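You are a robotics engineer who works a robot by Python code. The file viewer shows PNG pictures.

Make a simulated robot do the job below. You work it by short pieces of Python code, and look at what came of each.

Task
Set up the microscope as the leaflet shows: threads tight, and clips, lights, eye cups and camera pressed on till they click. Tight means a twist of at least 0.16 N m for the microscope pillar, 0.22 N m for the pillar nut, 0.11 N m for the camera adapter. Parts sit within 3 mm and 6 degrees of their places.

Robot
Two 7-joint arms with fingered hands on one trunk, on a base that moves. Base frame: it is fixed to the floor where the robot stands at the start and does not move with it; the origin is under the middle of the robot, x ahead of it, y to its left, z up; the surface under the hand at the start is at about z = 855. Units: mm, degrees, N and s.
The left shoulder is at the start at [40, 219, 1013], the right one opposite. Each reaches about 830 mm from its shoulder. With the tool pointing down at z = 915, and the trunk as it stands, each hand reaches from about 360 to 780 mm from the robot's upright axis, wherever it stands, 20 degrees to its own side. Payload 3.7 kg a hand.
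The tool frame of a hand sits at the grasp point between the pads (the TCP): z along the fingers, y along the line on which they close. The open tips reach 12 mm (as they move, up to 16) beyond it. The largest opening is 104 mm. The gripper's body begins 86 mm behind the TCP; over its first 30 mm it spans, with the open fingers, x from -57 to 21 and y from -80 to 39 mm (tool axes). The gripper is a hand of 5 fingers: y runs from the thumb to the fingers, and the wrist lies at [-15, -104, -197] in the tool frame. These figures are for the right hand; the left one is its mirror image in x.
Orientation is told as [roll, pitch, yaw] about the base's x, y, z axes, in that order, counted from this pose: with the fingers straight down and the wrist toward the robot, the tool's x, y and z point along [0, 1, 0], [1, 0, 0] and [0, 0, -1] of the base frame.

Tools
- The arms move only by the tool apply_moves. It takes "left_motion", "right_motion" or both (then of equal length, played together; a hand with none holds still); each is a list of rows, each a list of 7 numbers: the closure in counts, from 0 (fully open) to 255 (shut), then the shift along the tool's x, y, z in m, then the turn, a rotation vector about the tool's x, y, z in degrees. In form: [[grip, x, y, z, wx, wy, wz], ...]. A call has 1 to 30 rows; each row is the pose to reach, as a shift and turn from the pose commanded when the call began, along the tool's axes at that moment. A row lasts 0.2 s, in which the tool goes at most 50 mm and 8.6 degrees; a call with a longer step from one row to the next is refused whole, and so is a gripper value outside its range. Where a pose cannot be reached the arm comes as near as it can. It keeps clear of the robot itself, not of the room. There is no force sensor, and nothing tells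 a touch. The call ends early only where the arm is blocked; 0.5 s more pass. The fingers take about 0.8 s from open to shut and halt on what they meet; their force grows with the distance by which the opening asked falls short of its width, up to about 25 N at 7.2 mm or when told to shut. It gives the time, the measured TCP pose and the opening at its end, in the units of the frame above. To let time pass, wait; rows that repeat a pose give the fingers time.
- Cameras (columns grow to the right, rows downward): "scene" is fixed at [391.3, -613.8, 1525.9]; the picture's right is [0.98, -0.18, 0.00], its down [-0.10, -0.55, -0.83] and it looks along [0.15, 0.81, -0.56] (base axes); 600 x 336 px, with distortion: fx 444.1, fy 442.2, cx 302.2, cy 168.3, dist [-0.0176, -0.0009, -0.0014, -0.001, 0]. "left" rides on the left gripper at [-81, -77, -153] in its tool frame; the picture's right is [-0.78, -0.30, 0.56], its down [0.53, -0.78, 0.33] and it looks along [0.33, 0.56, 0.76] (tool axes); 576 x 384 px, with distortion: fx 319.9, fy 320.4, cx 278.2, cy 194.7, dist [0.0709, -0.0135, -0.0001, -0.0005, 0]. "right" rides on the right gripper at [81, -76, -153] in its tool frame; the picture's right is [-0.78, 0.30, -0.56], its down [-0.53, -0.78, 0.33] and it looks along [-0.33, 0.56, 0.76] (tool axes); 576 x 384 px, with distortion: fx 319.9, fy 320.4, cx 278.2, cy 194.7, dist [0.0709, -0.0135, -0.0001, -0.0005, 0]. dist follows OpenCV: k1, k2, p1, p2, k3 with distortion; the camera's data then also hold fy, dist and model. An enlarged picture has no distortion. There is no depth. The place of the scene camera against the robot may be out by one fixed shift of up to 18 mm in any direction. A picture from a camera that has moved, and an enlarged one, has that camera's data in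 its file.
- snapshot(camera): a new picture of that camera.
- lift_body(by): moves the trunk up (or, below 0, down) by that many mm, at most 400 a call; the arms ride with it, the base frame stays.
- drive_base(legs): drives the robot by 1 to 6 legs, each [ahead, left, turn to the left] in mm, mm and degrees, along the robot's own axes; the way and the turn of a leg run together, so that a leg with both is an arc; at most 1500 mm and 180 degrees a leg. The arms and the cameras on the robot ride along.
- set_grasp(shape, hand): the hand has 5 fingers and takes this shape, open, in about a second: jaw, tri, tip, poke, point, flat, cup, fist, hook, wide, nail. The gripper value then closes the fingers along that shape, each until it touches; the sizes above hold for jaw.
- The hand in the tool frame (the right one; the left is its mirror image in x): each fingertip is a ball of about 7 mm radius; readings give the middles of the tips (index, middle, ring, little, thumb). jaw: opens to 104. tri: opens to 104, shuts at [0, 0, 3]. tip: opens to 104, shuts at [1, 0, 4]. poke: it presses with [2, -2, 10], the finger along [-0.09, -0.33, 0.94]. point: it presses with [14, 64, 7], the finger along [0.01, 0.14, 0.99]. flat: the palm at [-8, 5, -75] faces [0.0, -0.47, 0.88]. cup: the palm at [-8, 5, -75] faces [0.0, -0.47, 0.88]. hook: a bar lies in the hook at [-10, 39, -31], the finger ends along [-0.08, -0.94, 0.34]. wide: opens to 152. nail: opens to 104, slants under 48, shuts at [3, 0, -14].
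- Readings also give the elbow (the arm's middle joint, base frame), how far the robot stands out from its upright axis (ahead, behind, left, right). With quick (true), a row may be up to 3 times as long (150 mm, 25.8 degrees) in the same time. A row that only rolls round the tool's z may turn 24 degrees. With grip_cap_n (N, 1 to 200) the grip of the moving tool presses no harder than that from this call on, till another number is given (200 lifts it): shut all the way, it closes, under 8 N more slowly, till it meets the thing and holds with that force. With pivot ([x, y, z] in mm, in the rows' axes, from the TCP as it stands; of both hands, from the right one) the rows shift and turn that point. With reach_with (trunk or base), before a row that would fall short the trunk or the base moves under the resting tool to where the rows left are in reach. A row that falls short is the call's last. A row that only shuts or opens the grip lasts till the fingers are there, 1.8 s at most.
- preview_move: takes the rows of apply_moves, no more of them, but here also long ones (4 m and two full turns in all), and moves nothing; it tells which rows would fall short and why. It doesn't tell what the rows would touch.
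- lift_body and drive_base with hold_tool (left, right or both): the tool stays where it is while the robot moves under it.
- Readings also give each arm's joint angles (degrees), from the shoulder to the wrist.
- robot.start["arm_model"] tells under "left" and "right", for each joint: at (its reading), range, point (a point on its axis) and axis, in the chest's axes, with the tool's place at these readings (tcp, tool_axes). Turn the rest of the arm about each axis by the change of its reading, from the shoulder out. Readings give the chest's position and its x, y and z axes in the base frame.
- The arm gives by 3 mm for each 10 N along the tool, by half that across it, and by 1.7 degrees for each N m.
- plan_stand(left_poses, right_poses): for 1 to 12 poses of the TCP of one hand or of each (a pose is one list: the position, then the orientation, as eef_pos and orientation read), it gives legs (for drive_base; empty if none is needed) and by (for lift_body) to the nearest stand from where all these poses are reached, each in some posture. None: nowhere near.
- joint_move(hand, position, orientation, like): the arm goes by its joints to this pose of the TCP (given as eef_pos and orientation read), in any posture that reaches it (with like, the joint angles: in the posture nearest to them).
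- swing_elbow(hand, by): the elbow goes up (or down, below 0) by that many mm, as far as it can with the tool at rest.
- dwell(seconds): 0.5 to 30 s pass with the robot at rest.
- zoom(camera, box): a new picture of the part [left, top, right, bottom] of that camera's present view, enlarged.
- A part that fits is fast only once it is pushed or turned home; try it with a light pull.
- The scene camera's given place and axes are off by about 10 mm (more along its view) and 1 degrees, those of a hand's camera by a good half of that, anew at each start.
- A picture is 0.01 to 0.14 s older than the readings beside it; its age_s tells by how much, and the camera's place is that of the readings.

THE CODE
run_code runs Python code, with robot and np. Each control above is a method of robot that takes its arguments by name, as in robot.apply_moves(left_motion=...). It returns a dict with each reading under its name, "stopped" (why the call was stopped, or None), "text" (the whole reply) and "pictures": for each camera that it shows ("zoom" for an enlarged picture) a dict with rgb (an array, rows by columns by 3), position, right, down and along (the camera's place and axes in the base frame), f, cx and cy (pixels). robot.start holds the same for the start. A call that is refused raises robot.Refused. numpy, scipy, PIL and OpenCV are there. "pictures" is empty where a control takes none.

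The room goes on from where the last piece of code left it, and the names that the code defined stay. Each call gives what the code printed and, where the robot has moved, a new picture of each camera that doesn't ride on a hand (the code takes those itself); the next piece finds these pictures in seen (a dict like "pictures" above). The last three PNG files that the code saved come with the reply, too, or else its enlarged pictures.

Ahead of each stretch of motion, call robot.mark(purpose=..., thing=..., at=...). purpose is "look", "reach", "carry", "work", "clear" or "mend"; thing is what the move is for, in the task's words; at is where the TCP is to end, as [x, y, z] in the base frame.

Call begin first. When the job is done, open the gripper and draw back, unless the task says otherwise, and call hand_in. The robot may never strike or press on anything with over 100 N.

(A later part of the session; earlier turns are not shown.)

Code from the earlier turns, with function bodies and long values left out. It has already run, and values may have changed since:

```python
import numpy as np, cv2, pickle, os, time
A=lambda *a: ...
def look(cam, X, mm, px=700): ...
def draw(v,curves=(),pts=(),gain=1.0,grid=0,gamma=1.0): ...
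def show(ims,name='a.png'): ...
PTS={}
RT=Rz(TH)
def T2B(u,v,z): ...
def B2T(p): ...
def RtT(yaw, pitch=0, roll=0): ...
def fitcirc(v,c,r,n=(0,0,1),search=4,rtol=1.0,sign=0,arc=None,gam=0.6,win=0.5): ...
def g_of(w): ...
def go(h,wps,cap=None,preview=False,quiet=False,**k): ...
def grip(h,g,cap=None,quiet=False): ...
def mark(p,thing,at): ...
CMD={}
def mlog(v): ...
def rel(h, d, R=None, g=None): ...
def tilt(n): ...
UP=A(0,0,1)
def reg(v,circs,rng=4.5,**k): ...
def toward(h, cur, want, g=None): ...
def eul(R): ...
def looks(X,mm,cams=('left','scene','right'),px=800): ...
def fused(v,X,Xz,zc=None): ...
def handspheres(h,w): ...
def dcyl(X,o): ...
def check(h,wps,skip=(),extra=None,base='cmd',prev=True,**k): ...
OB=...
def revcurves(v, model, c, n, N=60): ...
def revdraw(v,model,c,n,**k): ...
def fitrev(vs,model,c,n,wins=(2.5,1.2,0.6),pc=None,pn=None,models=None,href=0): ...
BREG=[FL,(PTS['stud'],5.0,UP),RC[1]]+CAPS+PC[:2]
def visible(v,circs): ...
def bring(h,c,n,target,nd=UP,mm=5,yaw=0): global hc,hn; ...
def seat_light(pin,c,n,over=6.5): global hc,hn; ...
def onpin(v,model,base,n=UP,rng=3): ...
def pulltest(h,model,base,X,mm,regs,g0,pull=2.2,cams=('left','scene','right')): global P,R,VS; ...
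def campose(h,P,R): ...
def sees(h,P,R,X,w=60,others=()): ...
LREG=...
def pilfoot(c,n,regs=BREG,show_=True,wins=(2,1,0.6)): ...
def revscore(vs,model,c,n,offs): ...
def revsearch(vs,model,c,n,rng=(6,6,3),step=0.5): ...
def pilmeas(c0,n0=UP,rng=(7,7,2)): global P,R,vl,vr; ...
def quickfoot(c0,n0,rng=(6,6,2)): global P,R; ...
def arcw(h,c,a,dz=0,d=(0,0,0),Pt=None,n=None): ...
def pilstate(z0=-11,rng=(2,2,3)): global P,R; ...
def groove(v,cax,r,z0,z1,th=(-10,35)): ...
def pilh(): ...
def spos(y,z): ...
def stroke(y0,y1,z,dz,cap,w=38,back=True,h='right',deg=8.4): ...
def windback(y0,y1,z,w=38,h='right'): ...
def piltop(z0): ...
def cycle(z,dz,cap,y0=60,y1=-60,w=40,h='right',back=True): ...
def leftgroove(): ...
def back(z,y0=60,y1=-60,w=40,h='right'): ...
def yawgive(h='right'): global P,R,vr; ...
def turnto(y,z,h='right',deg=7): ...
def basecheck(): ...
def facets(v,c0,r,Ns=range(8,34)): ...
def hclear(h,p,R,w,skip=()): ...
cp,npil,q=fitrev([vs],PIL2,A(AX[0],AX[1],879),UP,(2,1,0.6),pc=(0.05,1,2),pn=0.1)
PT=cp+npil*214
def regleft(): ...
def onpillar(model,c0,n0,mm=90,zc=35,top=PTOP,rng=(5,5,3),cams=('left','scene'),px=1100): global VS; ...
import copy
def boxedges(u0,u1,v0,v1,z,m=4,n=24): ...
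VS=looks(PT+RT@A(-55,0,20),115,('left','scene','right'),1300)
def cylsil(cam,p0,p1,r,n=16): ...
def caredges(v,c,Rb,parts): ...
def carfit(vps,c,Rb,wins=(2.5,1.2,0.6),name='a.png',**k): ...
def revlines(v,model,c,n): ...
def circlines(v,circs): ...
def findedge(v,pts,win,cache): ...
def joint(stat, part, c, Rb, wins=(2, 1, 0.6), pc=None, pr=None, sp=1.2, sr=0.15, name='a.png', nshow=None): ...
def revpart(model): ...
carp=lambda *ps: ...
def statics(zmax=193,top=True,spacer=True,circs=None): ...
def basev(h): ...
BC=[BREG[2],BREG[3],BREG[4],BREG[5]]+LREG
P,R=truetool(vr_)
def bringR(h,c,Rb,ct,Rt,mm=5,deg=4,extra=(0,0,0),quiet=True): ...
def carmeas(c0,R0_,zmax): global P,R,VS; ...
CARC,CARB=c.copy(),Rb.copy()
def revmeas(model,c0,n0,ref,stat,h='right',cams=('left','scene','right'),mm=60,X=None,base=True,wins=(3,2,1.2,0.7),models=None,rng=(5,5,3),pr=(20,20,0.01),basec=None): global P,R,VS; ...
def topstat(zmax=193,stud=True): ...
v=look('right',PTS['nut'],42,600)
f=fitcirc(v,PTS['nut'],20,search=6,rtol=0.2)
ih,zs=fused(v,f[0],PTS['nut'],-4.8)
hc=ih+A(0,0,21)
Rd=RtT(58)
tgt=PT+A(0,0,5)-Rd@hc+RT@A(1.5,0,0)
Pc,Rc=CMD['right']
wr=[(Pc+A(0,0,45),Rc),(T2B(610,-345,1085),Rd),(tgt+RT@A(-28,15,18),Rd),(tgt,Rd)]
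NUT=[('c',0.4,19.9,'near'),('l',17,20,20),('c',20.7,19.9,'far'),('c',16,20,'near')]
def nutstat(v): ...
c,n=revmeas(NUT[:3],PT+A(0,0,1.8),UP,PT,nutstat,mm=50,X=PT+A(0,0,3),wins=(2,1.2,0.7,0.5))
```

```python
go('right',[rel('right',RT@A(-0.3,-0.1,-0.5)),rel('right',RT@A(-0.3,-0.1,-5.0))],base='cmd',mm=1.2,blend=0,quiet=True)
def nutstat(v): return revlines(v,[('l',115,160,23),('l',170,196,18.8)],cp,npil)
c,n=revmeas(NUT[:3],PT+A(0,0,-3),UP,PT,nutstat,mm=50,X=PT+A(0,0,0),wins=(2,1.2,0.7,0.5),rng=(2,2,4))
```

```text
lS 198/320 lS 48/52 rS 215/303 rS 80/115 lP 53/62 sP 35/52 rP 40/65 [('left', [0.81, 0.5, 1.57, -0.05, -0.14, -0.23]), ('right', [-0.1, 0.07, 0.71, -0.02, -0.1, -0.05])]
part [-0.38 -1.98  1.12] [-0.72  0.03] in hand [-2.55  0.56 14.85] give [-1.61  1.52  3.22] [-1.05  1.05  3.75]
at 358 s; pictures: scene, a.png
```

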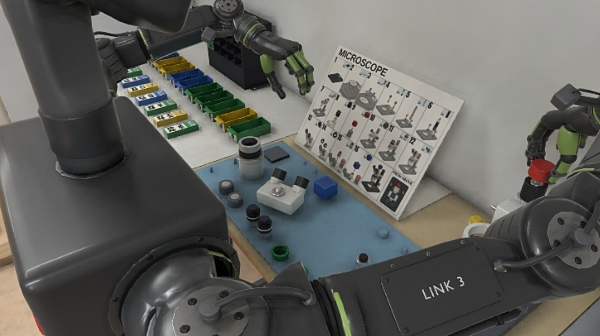

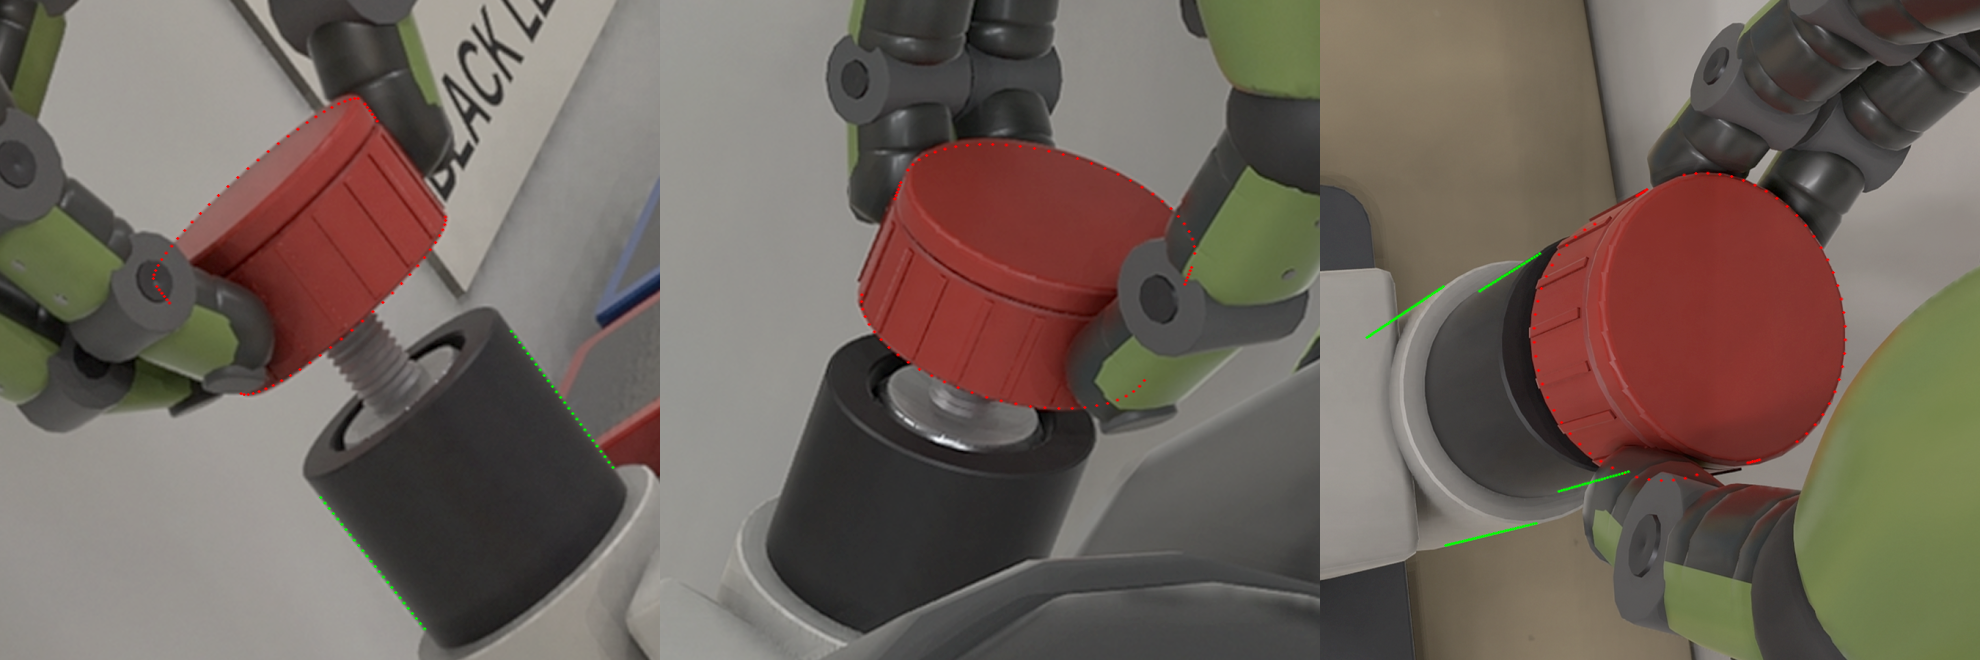

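```python
go('right',[rel('right',RT@A(0,0.3,2.5)),rel('right',RT@A(0.4,2.3,2.5))],base='cmd',mm=0.8,blend=0,quiet=True)
c,n=revmeas(NUT[:3],PT+A(0,0,0),UP,PT,nutstat,mm=50,X=PT+A(0,0,0),wins=(2,1.2,0.7,0.5),rng=(3,3,3))
```

```text
lS 184/319 lS 48/52 rS 205/301 rS 80/114 lP 37/61 sP 50/57 rP 38/63 [('left', [0.61, 0.74, 1.57, -0.05, -0.13, -0.22]), ('right', [-0.62, 0.03, 0.44, -0.04, -0.2, -0.02])]
part [0.17 0.3  0.72] [-1.36 -0.14] in hand [-2.31  0.38 15.26] give [-1.07  1.54  0.72] [-1.05  1.76  1.75]
at 360 s; pictures: scene, a.png
```

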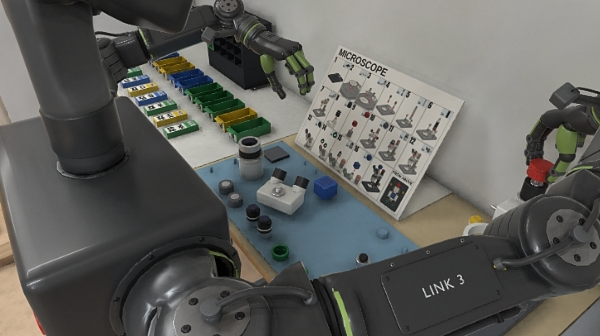

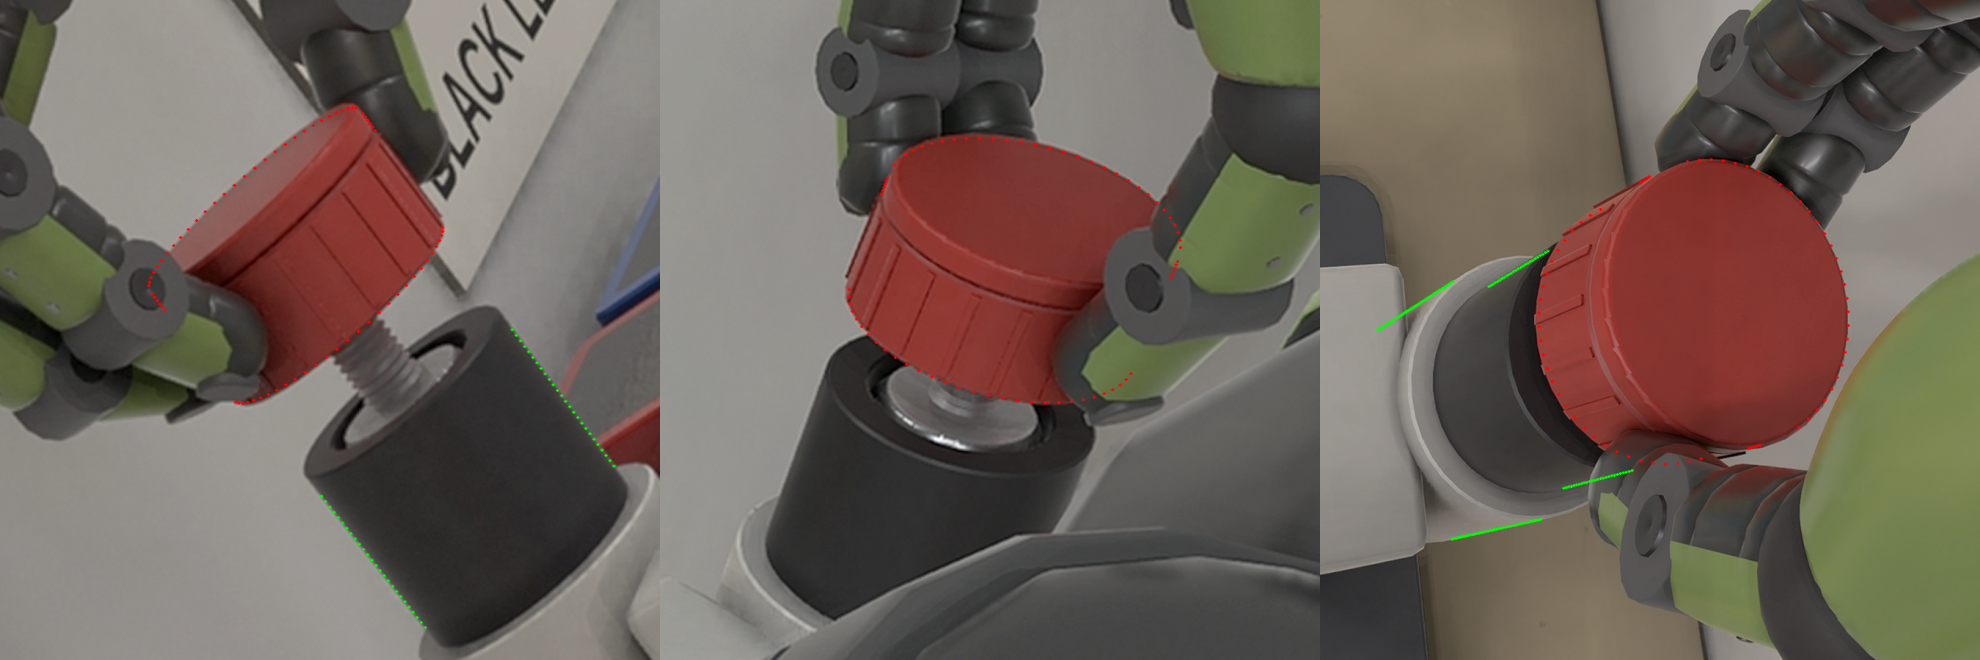

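```python
vs2=looks(PT+A(0,0,0),30,('left','scene'),1000)
STUD=[('l',201.5,208,4.85),('c',200.3,10.6,'near')]
a,na,q=fitrev(vs2,STUD,cp+A(0,0,0.7),npil,(1.5,0.8,0.5),pn=0.02); print('stud',B2T(a-cp),q)
NU2=[('c',0.4,19.9,'near'),('c',20.7,19.9,'far')]
b,nb,q=fitrev(vs2+[VS[2]],NU2,c,n,(1,0.6,0.4)); print('nut',B2T(b-PT),tilt(nb),q)
ims=[]
for v in vs2:
    w=copy.copy(v); w.img=revdraw(v,NU2,b,nb,gamma=0.7); ims.append(revdraw(w,STUD,a,na))
show(ims,'a.png')
```

```text
stud [ 0.13  0.25 -0.61] [[33, 37], [22, 35]]
nut [0.2  0.57 0.71] [-1.65 -0.77] [[31, 37], [35, 44], [31, 38]]
at 360 s; pictures: a.png
```

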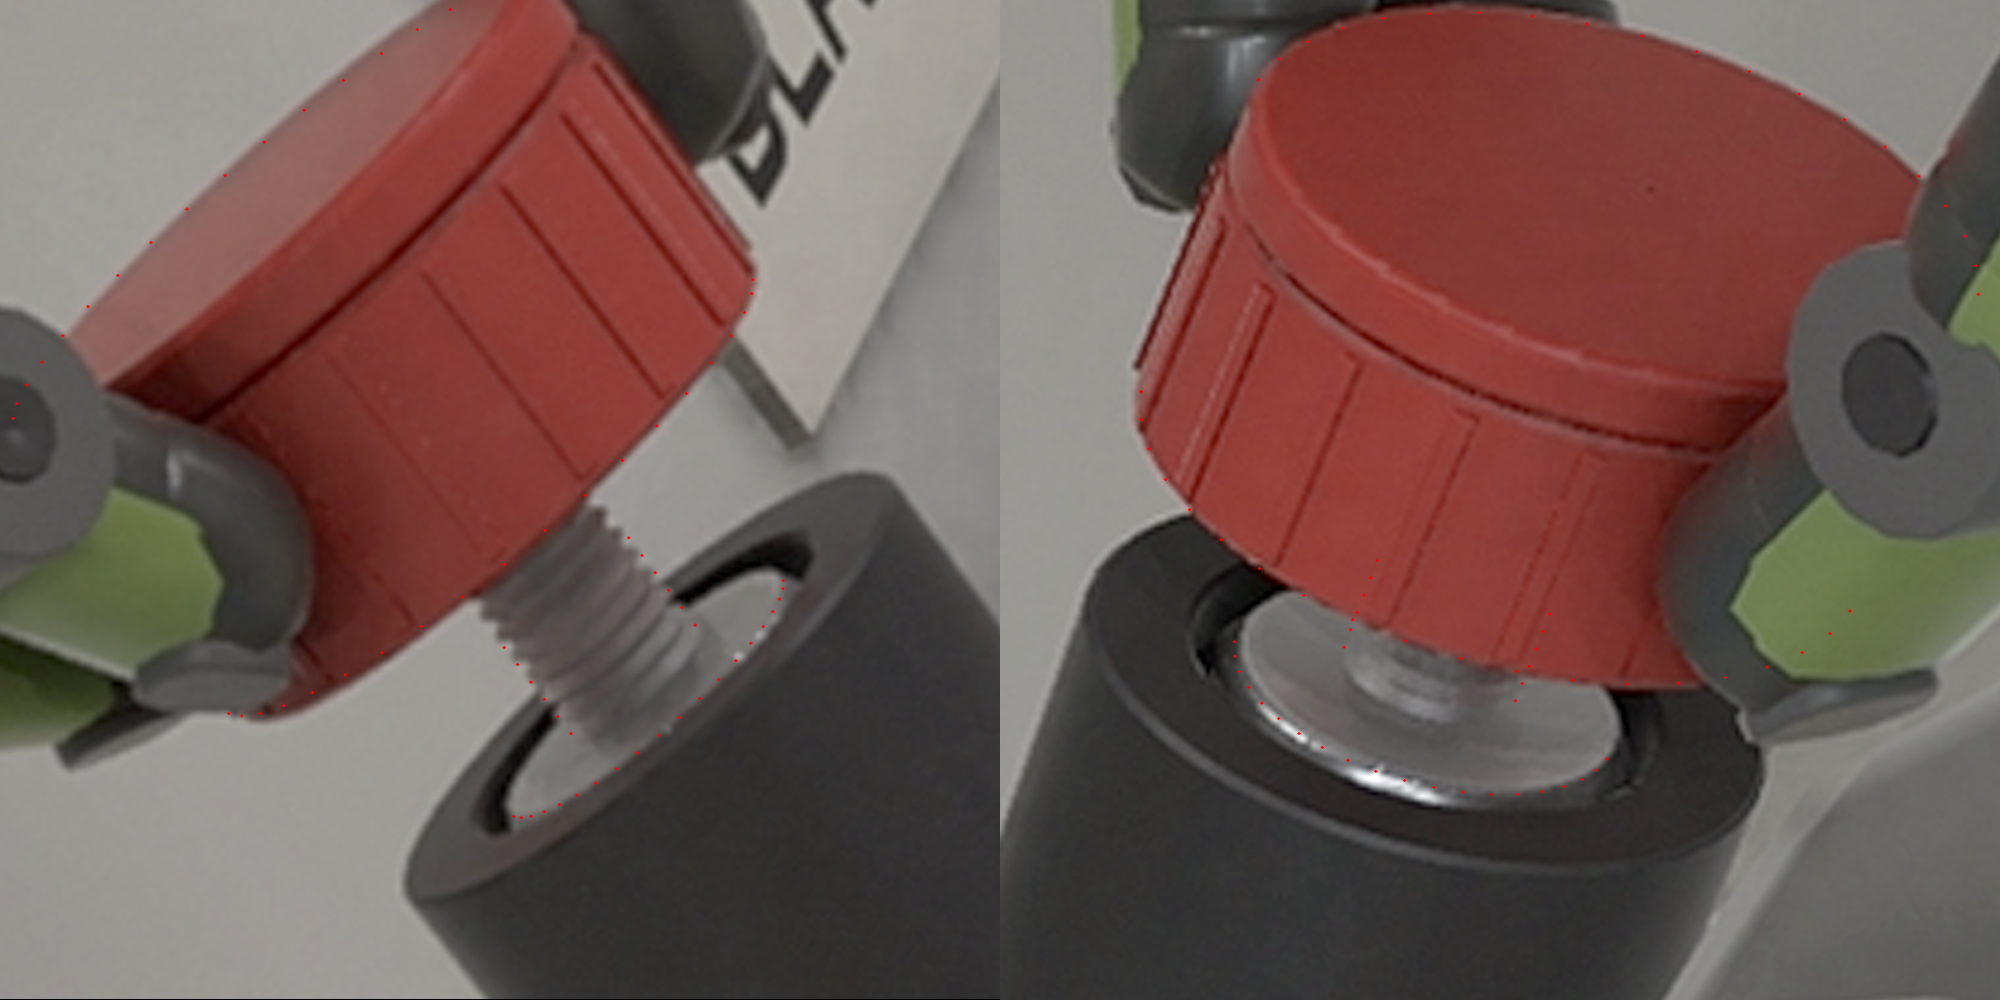

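```python
go('right',[rel('right',RT@A(0,0,-3.0))],base='cmd',mm=1.0,blend=0,quiet=True)
c,n=revmeas(NUT[:3],PT+A(0,0,-1),UP,PT,nutstat,mm=50,X=PT+A(0,0,0),wins=(2,1.2,0.7,0.5),rng=(2,2,3))
```

```text
lS 198/312 lS 48/52 rS 213/301 rS 78/111 lP 56/62 sP 34/51 rP 39/66 [('left', [0.35, 0.48, 1.17, -0.07, -0.13, -0.2]), ('right', [-0.24, -0.11, 0.05, -0.07, -0.21, 0.03])]
part [-0.03  0.01 -2.64] [-1.02  1.33] in hand [-1.89 -0.08 14.87] give [-0.7   1.45 -0.05] [-0.86  0.02  1.25]
at 361 s; pictures: scene, a.png
```

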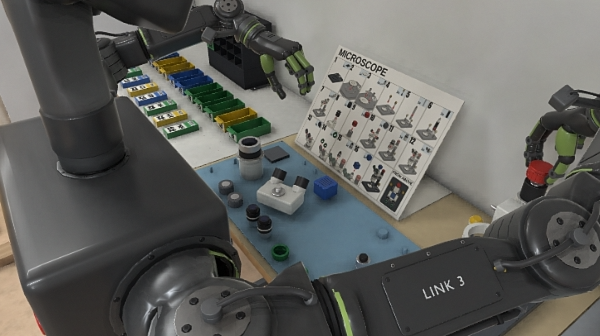

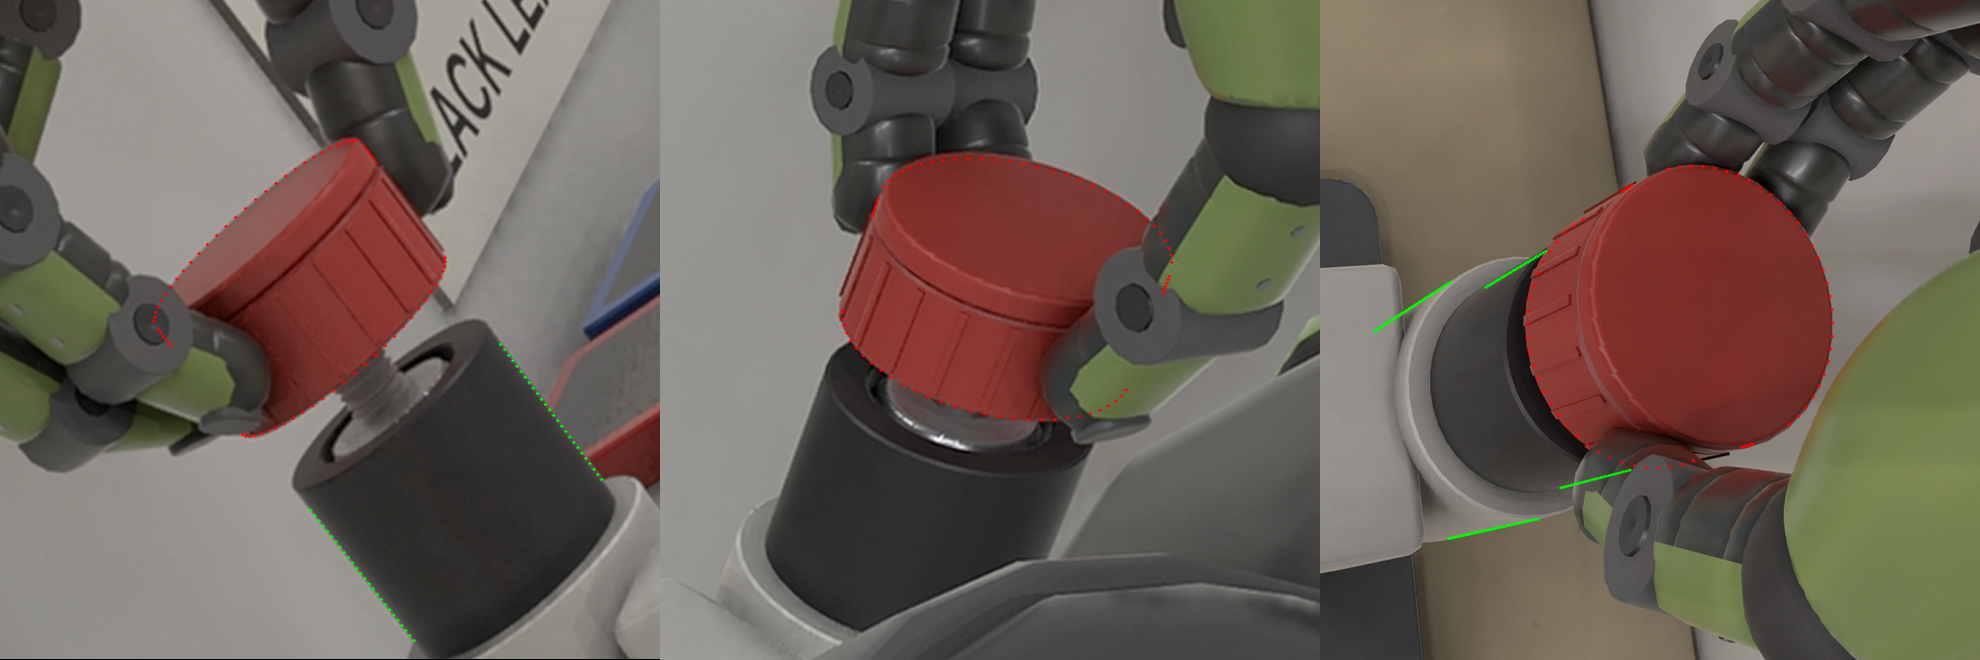

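```python
go('right',[rel('right',RT@A(0,0,-6.6))],base='cmd',mm=2.0,blend=0,quiet=True)
c,n=revmeas(NUT[:3],PT+A(0,0,-7.5),UP,PT,nutstat,mm=50,X=PT+A(0,0,-4),wins=(2,1.2,0.7,0.5),rng=(1,1,3))
```

```text
lS 206/343 lS 50/52 rS 204/290 rS 82/108 lP 37/60 sP 27/47 rP 43/67 [('left', [0.66, 0.47, 2.13, -0.05, -0.11, -0.26]), ('right', [-0.1, -0.84, 1.31, -0.03, -0.15, -0.06])]
part [ 0.6  -0.22 -7.36] [-1.13  1.5 ] in hand [-2.1   0.25 14.76] give [-0.47  1.04  1.73] [-0.16  0.58  3.35]
at 363 s; pictures: scene, a.png
```

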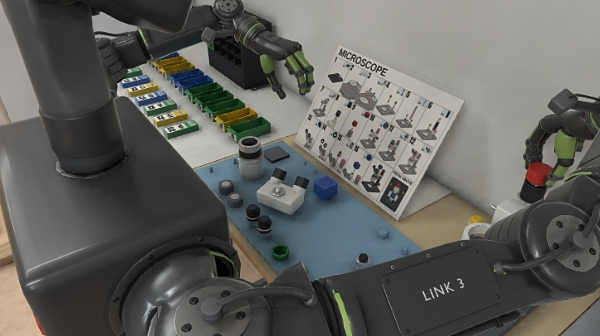

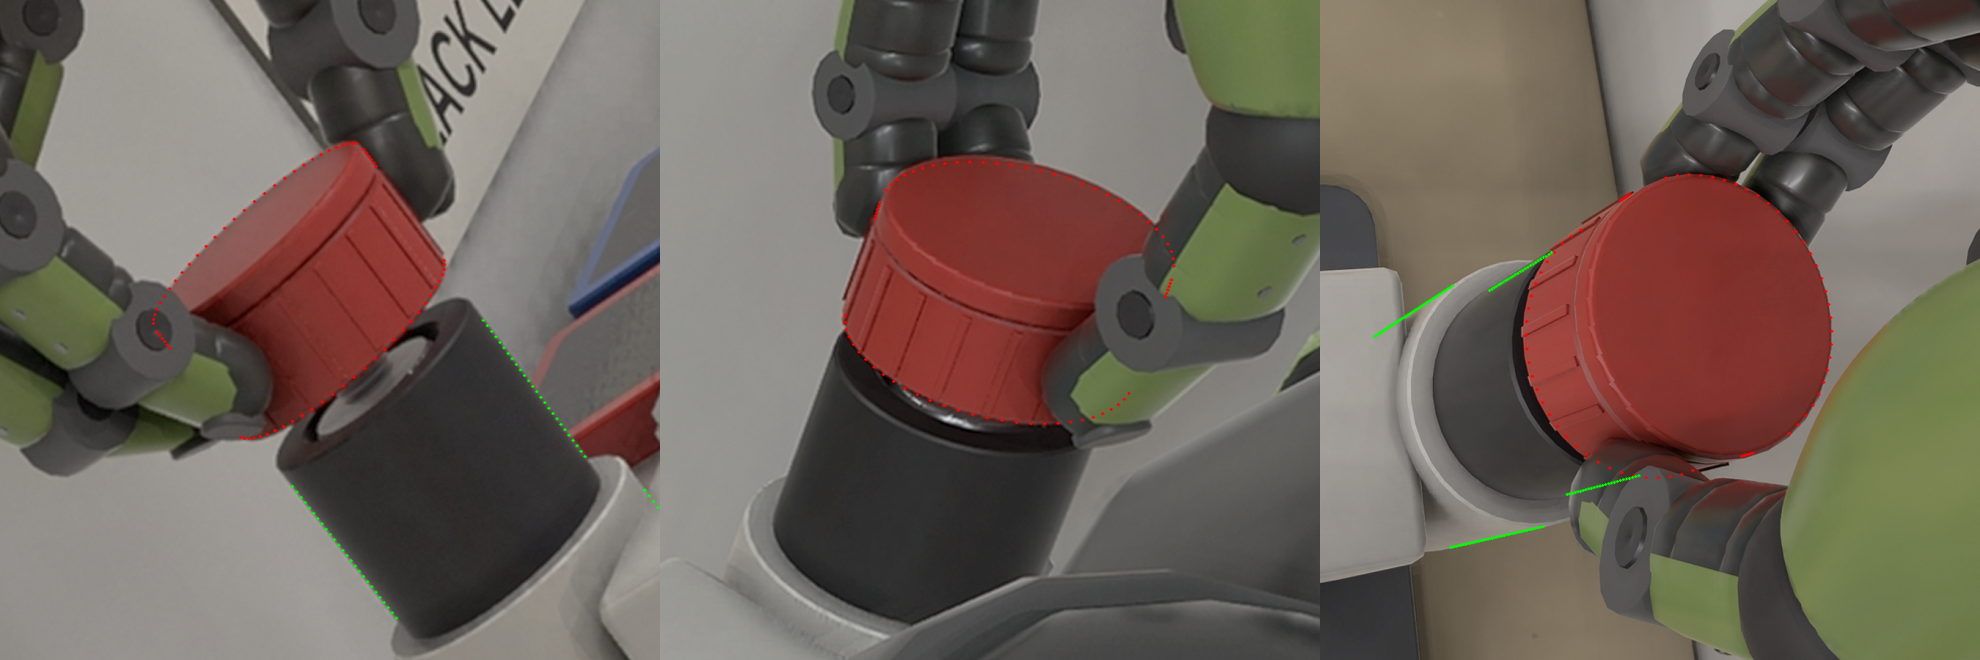

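```python
w=arcw('right',PT,-114,-0.3,d=RT@A(-2.0,-1.0,0))
t=go('right',w,base='cmd',deg=8.3,blend=0,preview=True)['text']
if 'every row is in reach' in t:
    mark('work','pillar nut',P)
    go('right',w,base='cmd',deg=8.3,blend=0)
    grip('right',g_of(55),quiet=True)
    c,n=revmeas(NUT[:3],PT+A(0,0,-7.9),UP,PT,nutstat,mm=50,X=PT+A(0,0,-4),wins=(2,1.2,0.7,0.5),rng=(1,1,2),cams=('left','right'))
```

```text
16 rows: every row is in reach
right fingertips at the last pose, as now bent (base frame): [[917.0, -79.0, 1095.0], [908.0, -93.0, 1095.0], [874.0, -97.0, 1163.0], [866.0, -107.0, 1167.0], [871.0, -61.0, 1095.0]]
right T [ 778.68 -442.4  1100.8 ] [  3.7   -0.8  -56.15] w 33.1 q [  94.   13.  -77.   56.   47. -104.   91.] elb [ 475. -552. 1230.] t 366.2
   off from aim (table axes) [-1.74  0.85  2.85] [ 0.   -0.14 -0.13]
   lS 203/360 lS 49/52 rS 129/184 rS 115/132 lP 33/52 rP 51/69 [('left', [0.03, 0.36, 2.45, -0.11, -0.02, -0.26]), ('right', [-1.8, -1.08, 0.25, 0.0, -0.03, 0.18])]
part [-0.61  0.57 -6.43] [ 3.76 -0.85] in hand [-1.23 -1.16 12.4 ] give [1.55 1.47 0.57] [-1.84  1.12  2.55]
at 368 s; pictures: scene, a.png
```

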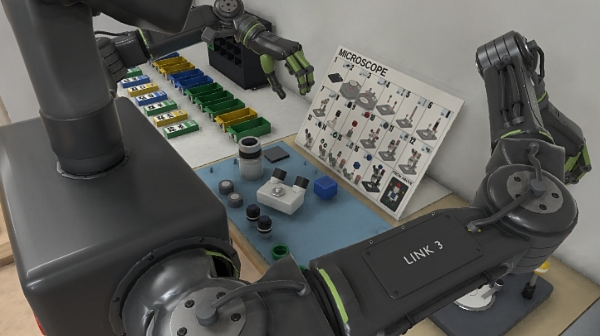

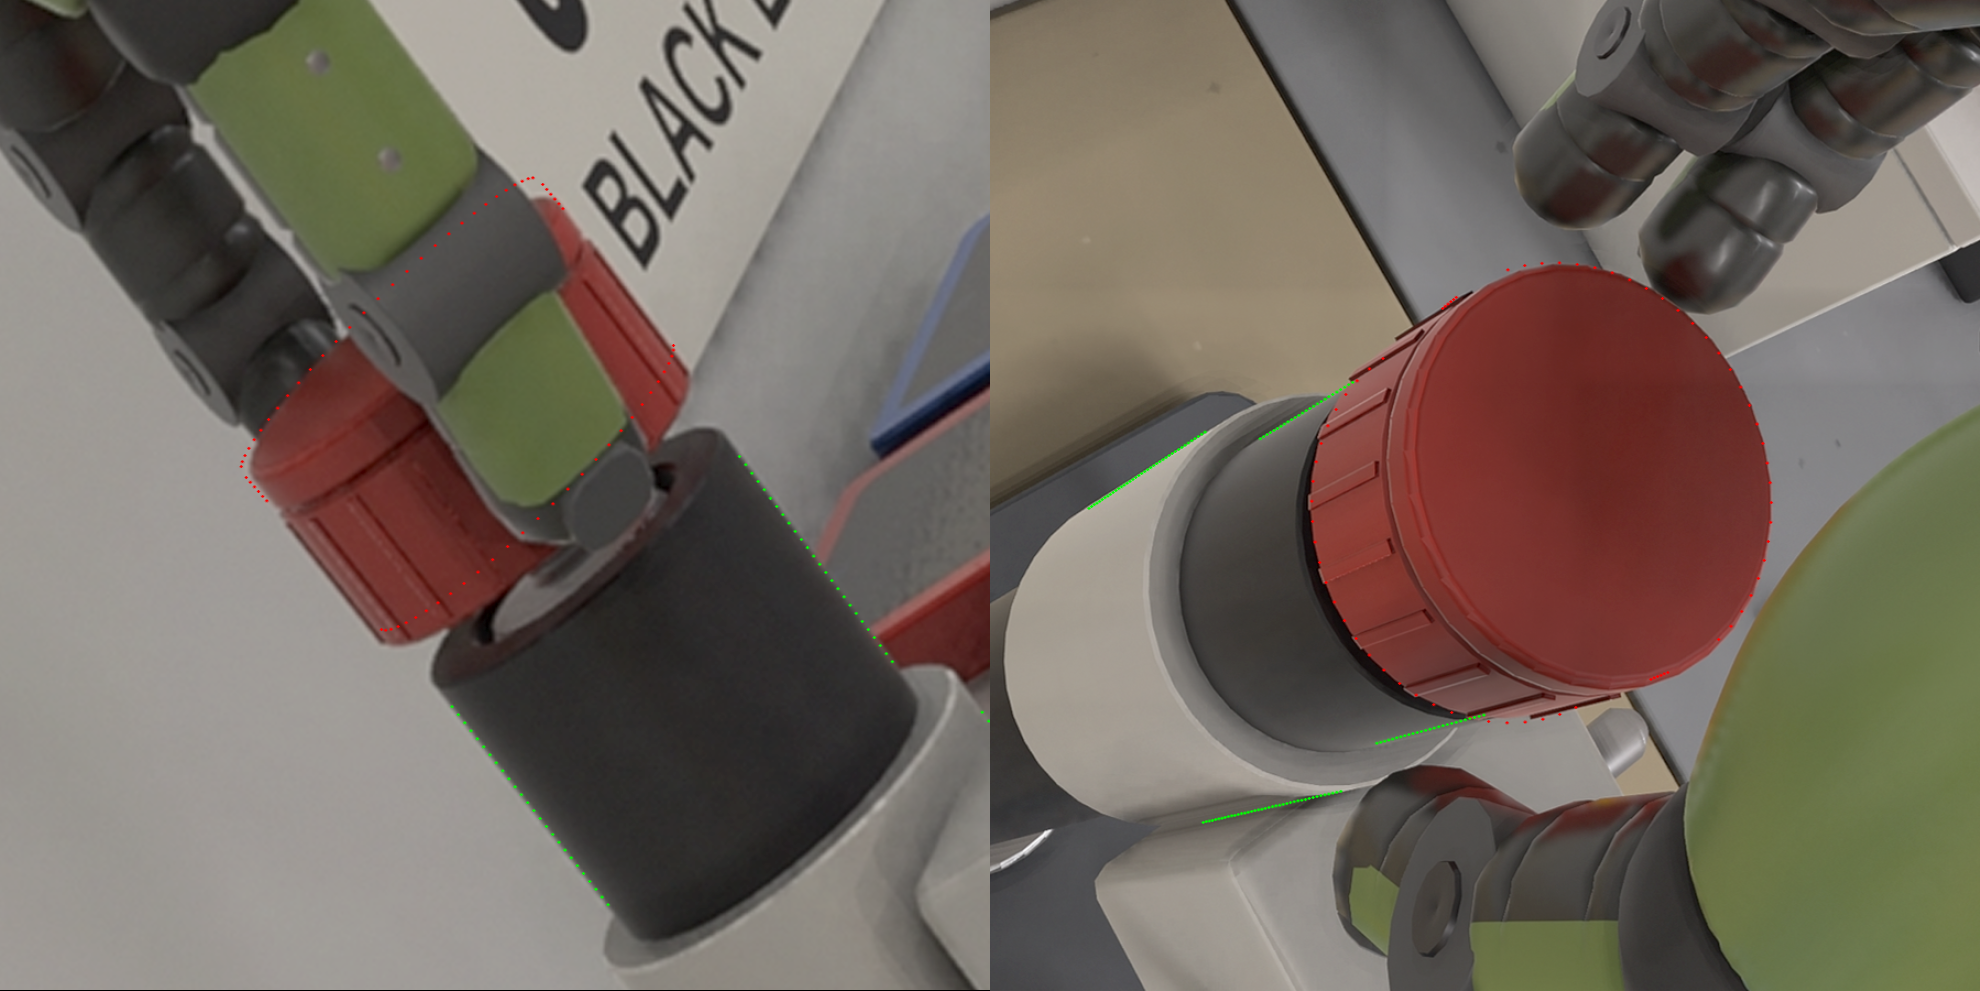

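```python
ZS=1099.7
go('right',[(spos(y,ZS),RtT(y),g_of(55)) for y in(-30,0,30,60)],base='cmd',deg=8.4,blend=0)
def nutz(z0,name=None):
    v=look('scene',A(PT[0],PT[1],z0+10),32,800); M=NUT[:3]+[('l',2,15,20.35)]
    c=revsearch([v],M,A(PT[0],PT[1],z0),UP,(0,1,1.6),0.2); c,n,q=fitrev([v],M,c,UP,(0.7,0.4),pc=(0.01,1,5),pn=0.3)
    print('  nut z',round(c[2]-PT[2],2),B2T(c-PT)[1].round(2),tilt(n),q)
    if name: show(revdraw(v,M,c,n,gamma=0.8),name)
    return c[2]
zn=nutz(PT[2]-7.9,'b.png')
v=look('right',A(PT[0],PT[1],zn+21),42,600); mlog(v); f=fitcirc(v,A(PT[0],PT[1],zn+21),20,search=6,rtol=0.2); print(fused(v,f[0],A(PT[0],PT[1],zn+21),-6))
```

```text
right T [ 782.33 -441.66 1101.1 ] [ 0.2   0.   60.15] w 55.0 q [ 90.  20. -60.  38.  92. -82. -44.] elb [ 464. -593. 1215.] t 371.4
   off from aim (table axes) [-1.18  0.85  1.4 ] [0.1  0.17 0.15]
  nut z -6.75 0.0 [-0.2  -0.13] [[71, 78]]
(array([-0.19, -0.32, -5.61]), array([-5.21, -5.63, -6.  ]))
at 371 s; pictures: scene, b.png
```

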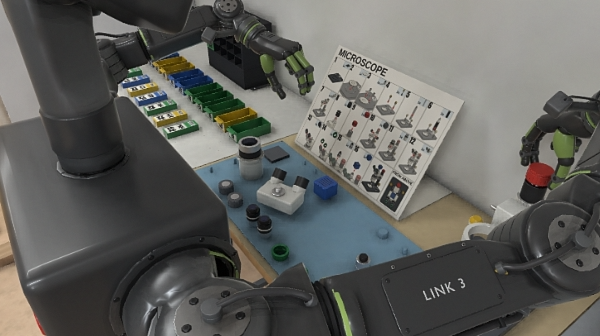

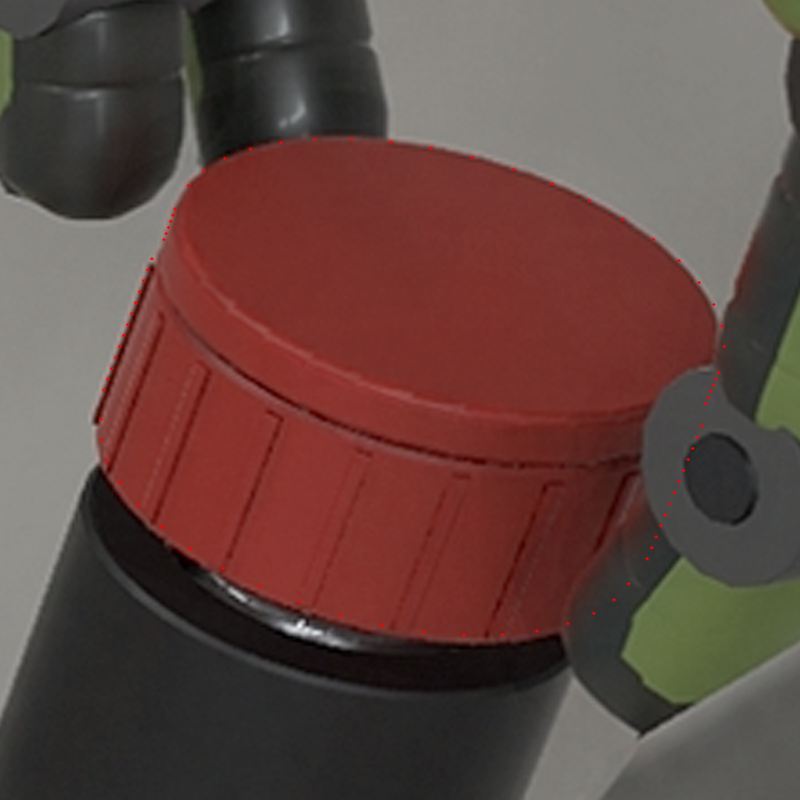

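```python
ZS-=0.8
for i in range(4):
    cycle(ZS,-0.8,10,w=55); z0=zn; zn=nutz(zn-0.5,'b.png'); ZS+=zn-z0
    if z0-zn<0.3: break
```

```text
378.7 25 give [-2.07  0.82  2.4 ] 60.15
  nut z -7.23 -0.09 [-0.22 -0.07] [[67, 74]]
386.0 25 give [-1.8   0.7   1.68] 60.15
  nut z -7.73 -0.04 [-0.22 -0.09] [[66, 73]]
392.9 25 give [-3.09  1.95  0.98] 60.25
  nut z -9.05 0.07 [-0.1  -0.08] [[50, 64]]
400.3 25 give [-1.41  2.72  0.4 ] 60.05
  nut z -9.57 0.03 [-0.08 -0.04] [[58, 66]]
at 400 s; pictures: scene, b.png
```

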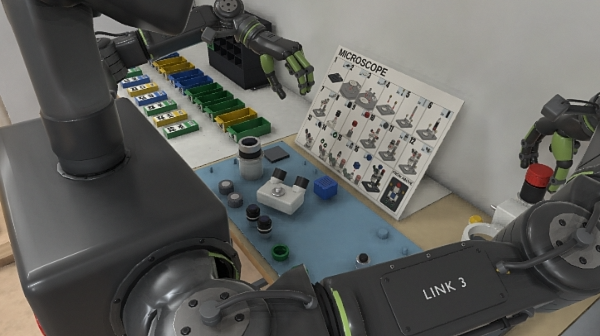

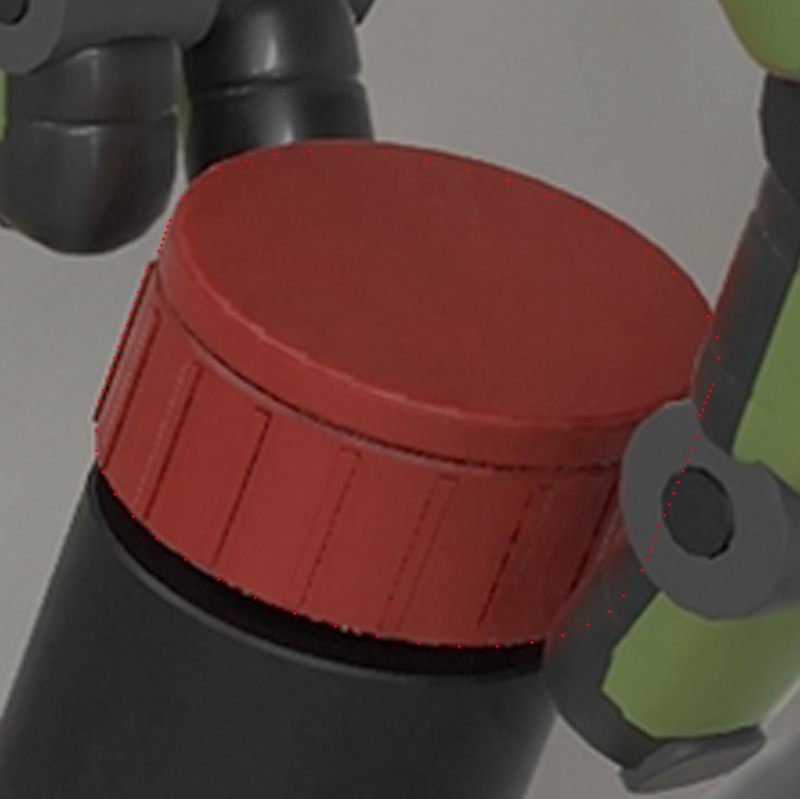

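```python
NUT=[('c',0.4,19.9,'near'),('l',17,20.5,20),('c',21.45,19.9,'far')]
def ringpos(name=None,cams=('left','scene')):
    bl=basev('left'); reg(bl,BREG[2:]+LREG,verbose=False)
    vs=looks(CARC+RT@A(-70,0,15),90,cams,1100)
    c,Rb=joint([(bl,lambda v:circlines(v,BC))],[(v,carp('ring','sleeve') if v.cam=='left' else carp('ring','pinR')) for v in vs],A(PT[0],PT[1],CARC[2]),CARB,wins=(2.5,1.2,0.7),pc=(0.15,0.15,1),pr=(0.3,0.3,5),name=name)
    print('  carrier yaw',eul(Rb),'ring over stage',B2T(c+Rb@A(-110,0,0)-BREG[2][0])); return c,Rb
ringpos(cams=('left',))
ZS+=0.5
for i in range(6):
    cycle(ZS,-0.5,10,w=55); z0=zn; zn=nutz(zn-0.5,'b.png'); ZS-=0.5
    if z0-zn<0.3: break
ringpos('a.png',cams=('left',))
```

```text
lS 164/382 lP 125/185 [('left', [0.0, -0.27, 1.57, -0.07, 0.1, -0.22])]
  carrier yaw [-0.34  0.2  -1.38] ring over stage [  0.36   2.46 115.34]
407.8 25 give [-1.84 -0.83 -0.48] 59.85
  nut z -10.03 0.03 [-0.23 -0.11] [[79, 85]]
415.5 25 give [-2.51  0.58  0.52] 60.35
  nut z -10.51 -0.03 [-0.24 -0.1 ] [[71, 79]]
423.3 25 give [-0.62  0.37  0.82] 59.85
  nut z -11.0 0.02 [-0.25 -0.11] [[77, 83]]
430.6 25 give [-0.   -0.91  0.52] 60.05
  nut z -11.52 0.0 [-0.22 -0.15] [[78, 82]]
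438.7 25 give [-1.64  0.07  1.32] 60.25
  nut z -12.0 -0.05 [-0.25 -0.07] [[71, 81]]
446.2 25 give [-1.36  2.36 -0.08] 59.95
  nut z -12.45 -0.03 [-0.22 -0.07] [[73, 74]]
   lS 161/387 lP 128/184 [('left', [-0.25, 0.12, 2.0, -0.07, 0.08, -0.31])]
  carrier yaw [-0.36  0.14 -1.27] ring over stage [  0.35   2.23 115.24]
at 446 s; pictures: scene, b.png, a.png
```

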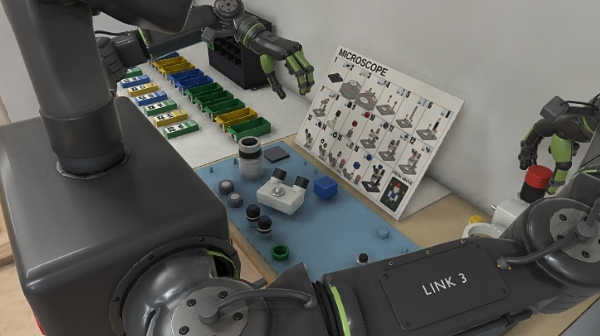

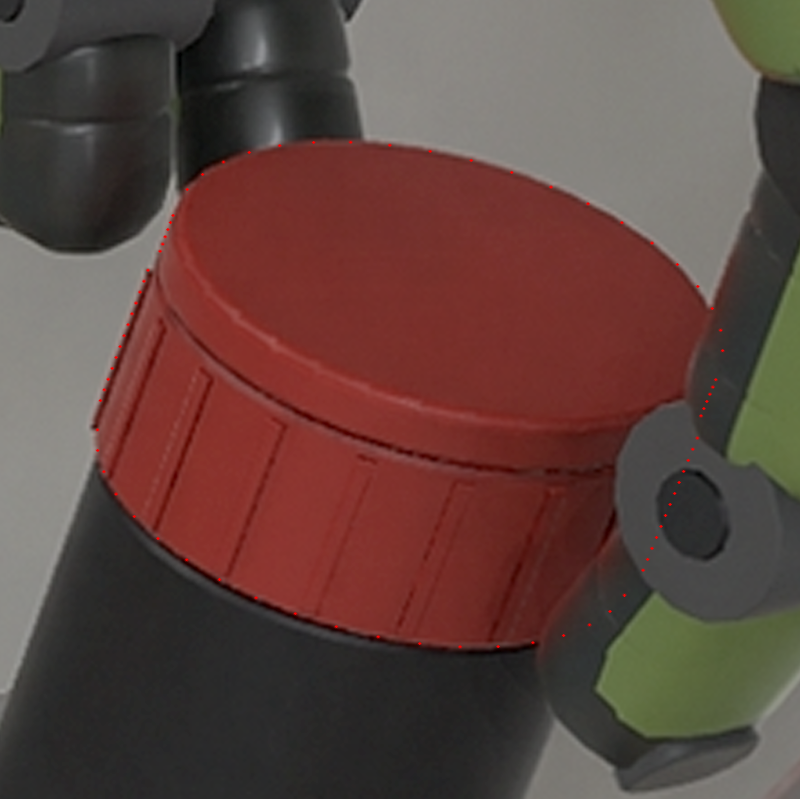

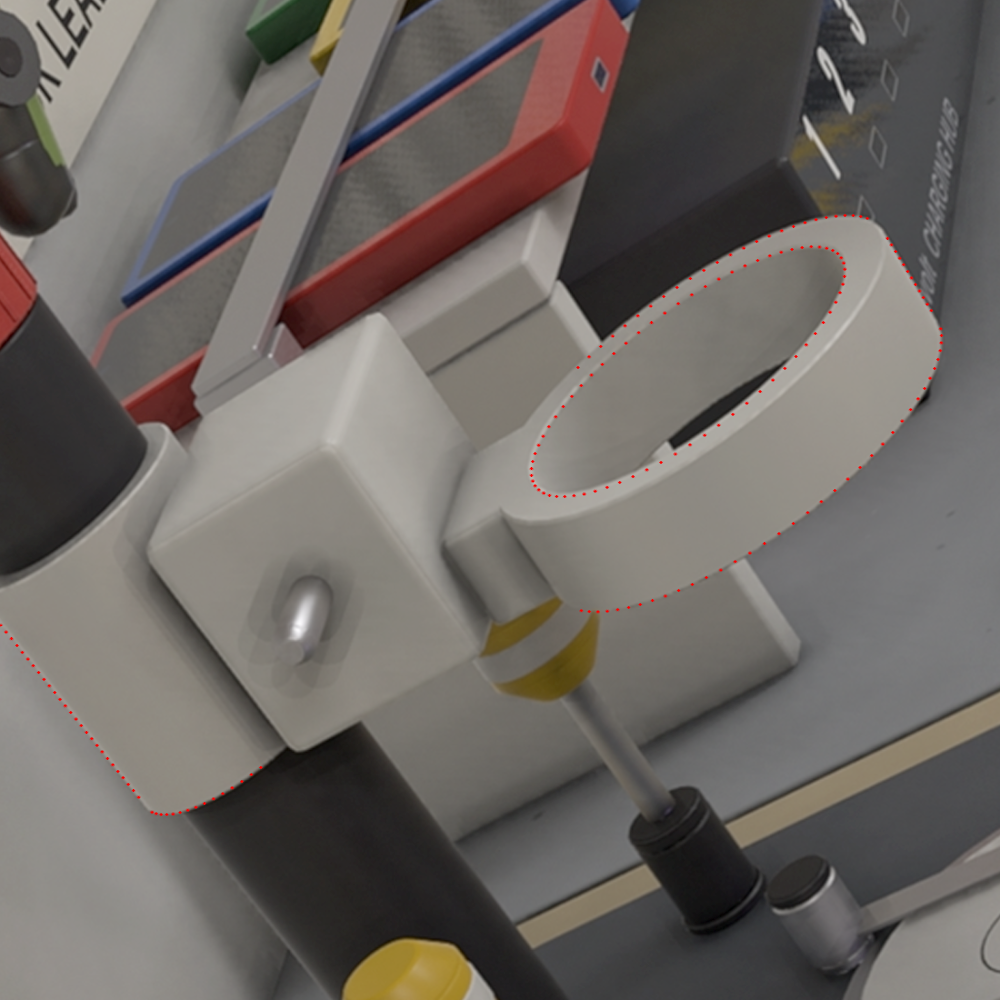

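```python
vr=look('right',CARC+RT@A(-70,0,10),110,1400); mlog(vr); br=look('right',T2B(715,-442,890),130,1400)
reg(br,[BREG[5]]+LREG,verbose=True)
bl=basev('left'); vl=look('left',CARC+RT@A(-70,0,15),90,1100)
c,Rb=joint([(bl,lambda v:circlines(v,BC)),(br,lambda v:circlines(v,BC)),(vr,lambda v:revlines(v,[('l',170,196,18.8)],cp,npil))],[(vr,carp('ring','pinL','pinR')),(vl,carp('ring','sleeve'))],A(PT[0],PT[1],CARC[2]),CARB,wins=(2.5,1.2,0.7,0.5),pc=(0.3,0.3,1),pr=(0.3,0.3,5))
print(B2T(c-PT),eul(Rb),B2T(c+Rb@A(-110,0,0)-BREG[2][0]))
show(draw(br,circlines(br,BC),gamma=0.8),'b.png')
```

```text
reg right [-0.47 -0.55 -0.48  0.07 -0.11 -0.02] [88, 43, 12, 16, 26, 11, 15] []
<string>:3: RuntimeWarning: invalid value encountered in arccos
   lS 216/358 rS 208/307 rS 42/52 rP 98/120 lP 132/173 [('left', [-0.55, 0.14, 1.47, -0.09, 0.1, -0.31]), ('right', [0.49, -0.83, -0.66, 0.05, -0.21, -0.0])]
[   0.28   -0.02 -104.03] [-0.41  0.03 -0.91] [  0.52   1.48 114.92]
at 446 s; pictures: a.png, b.png
```

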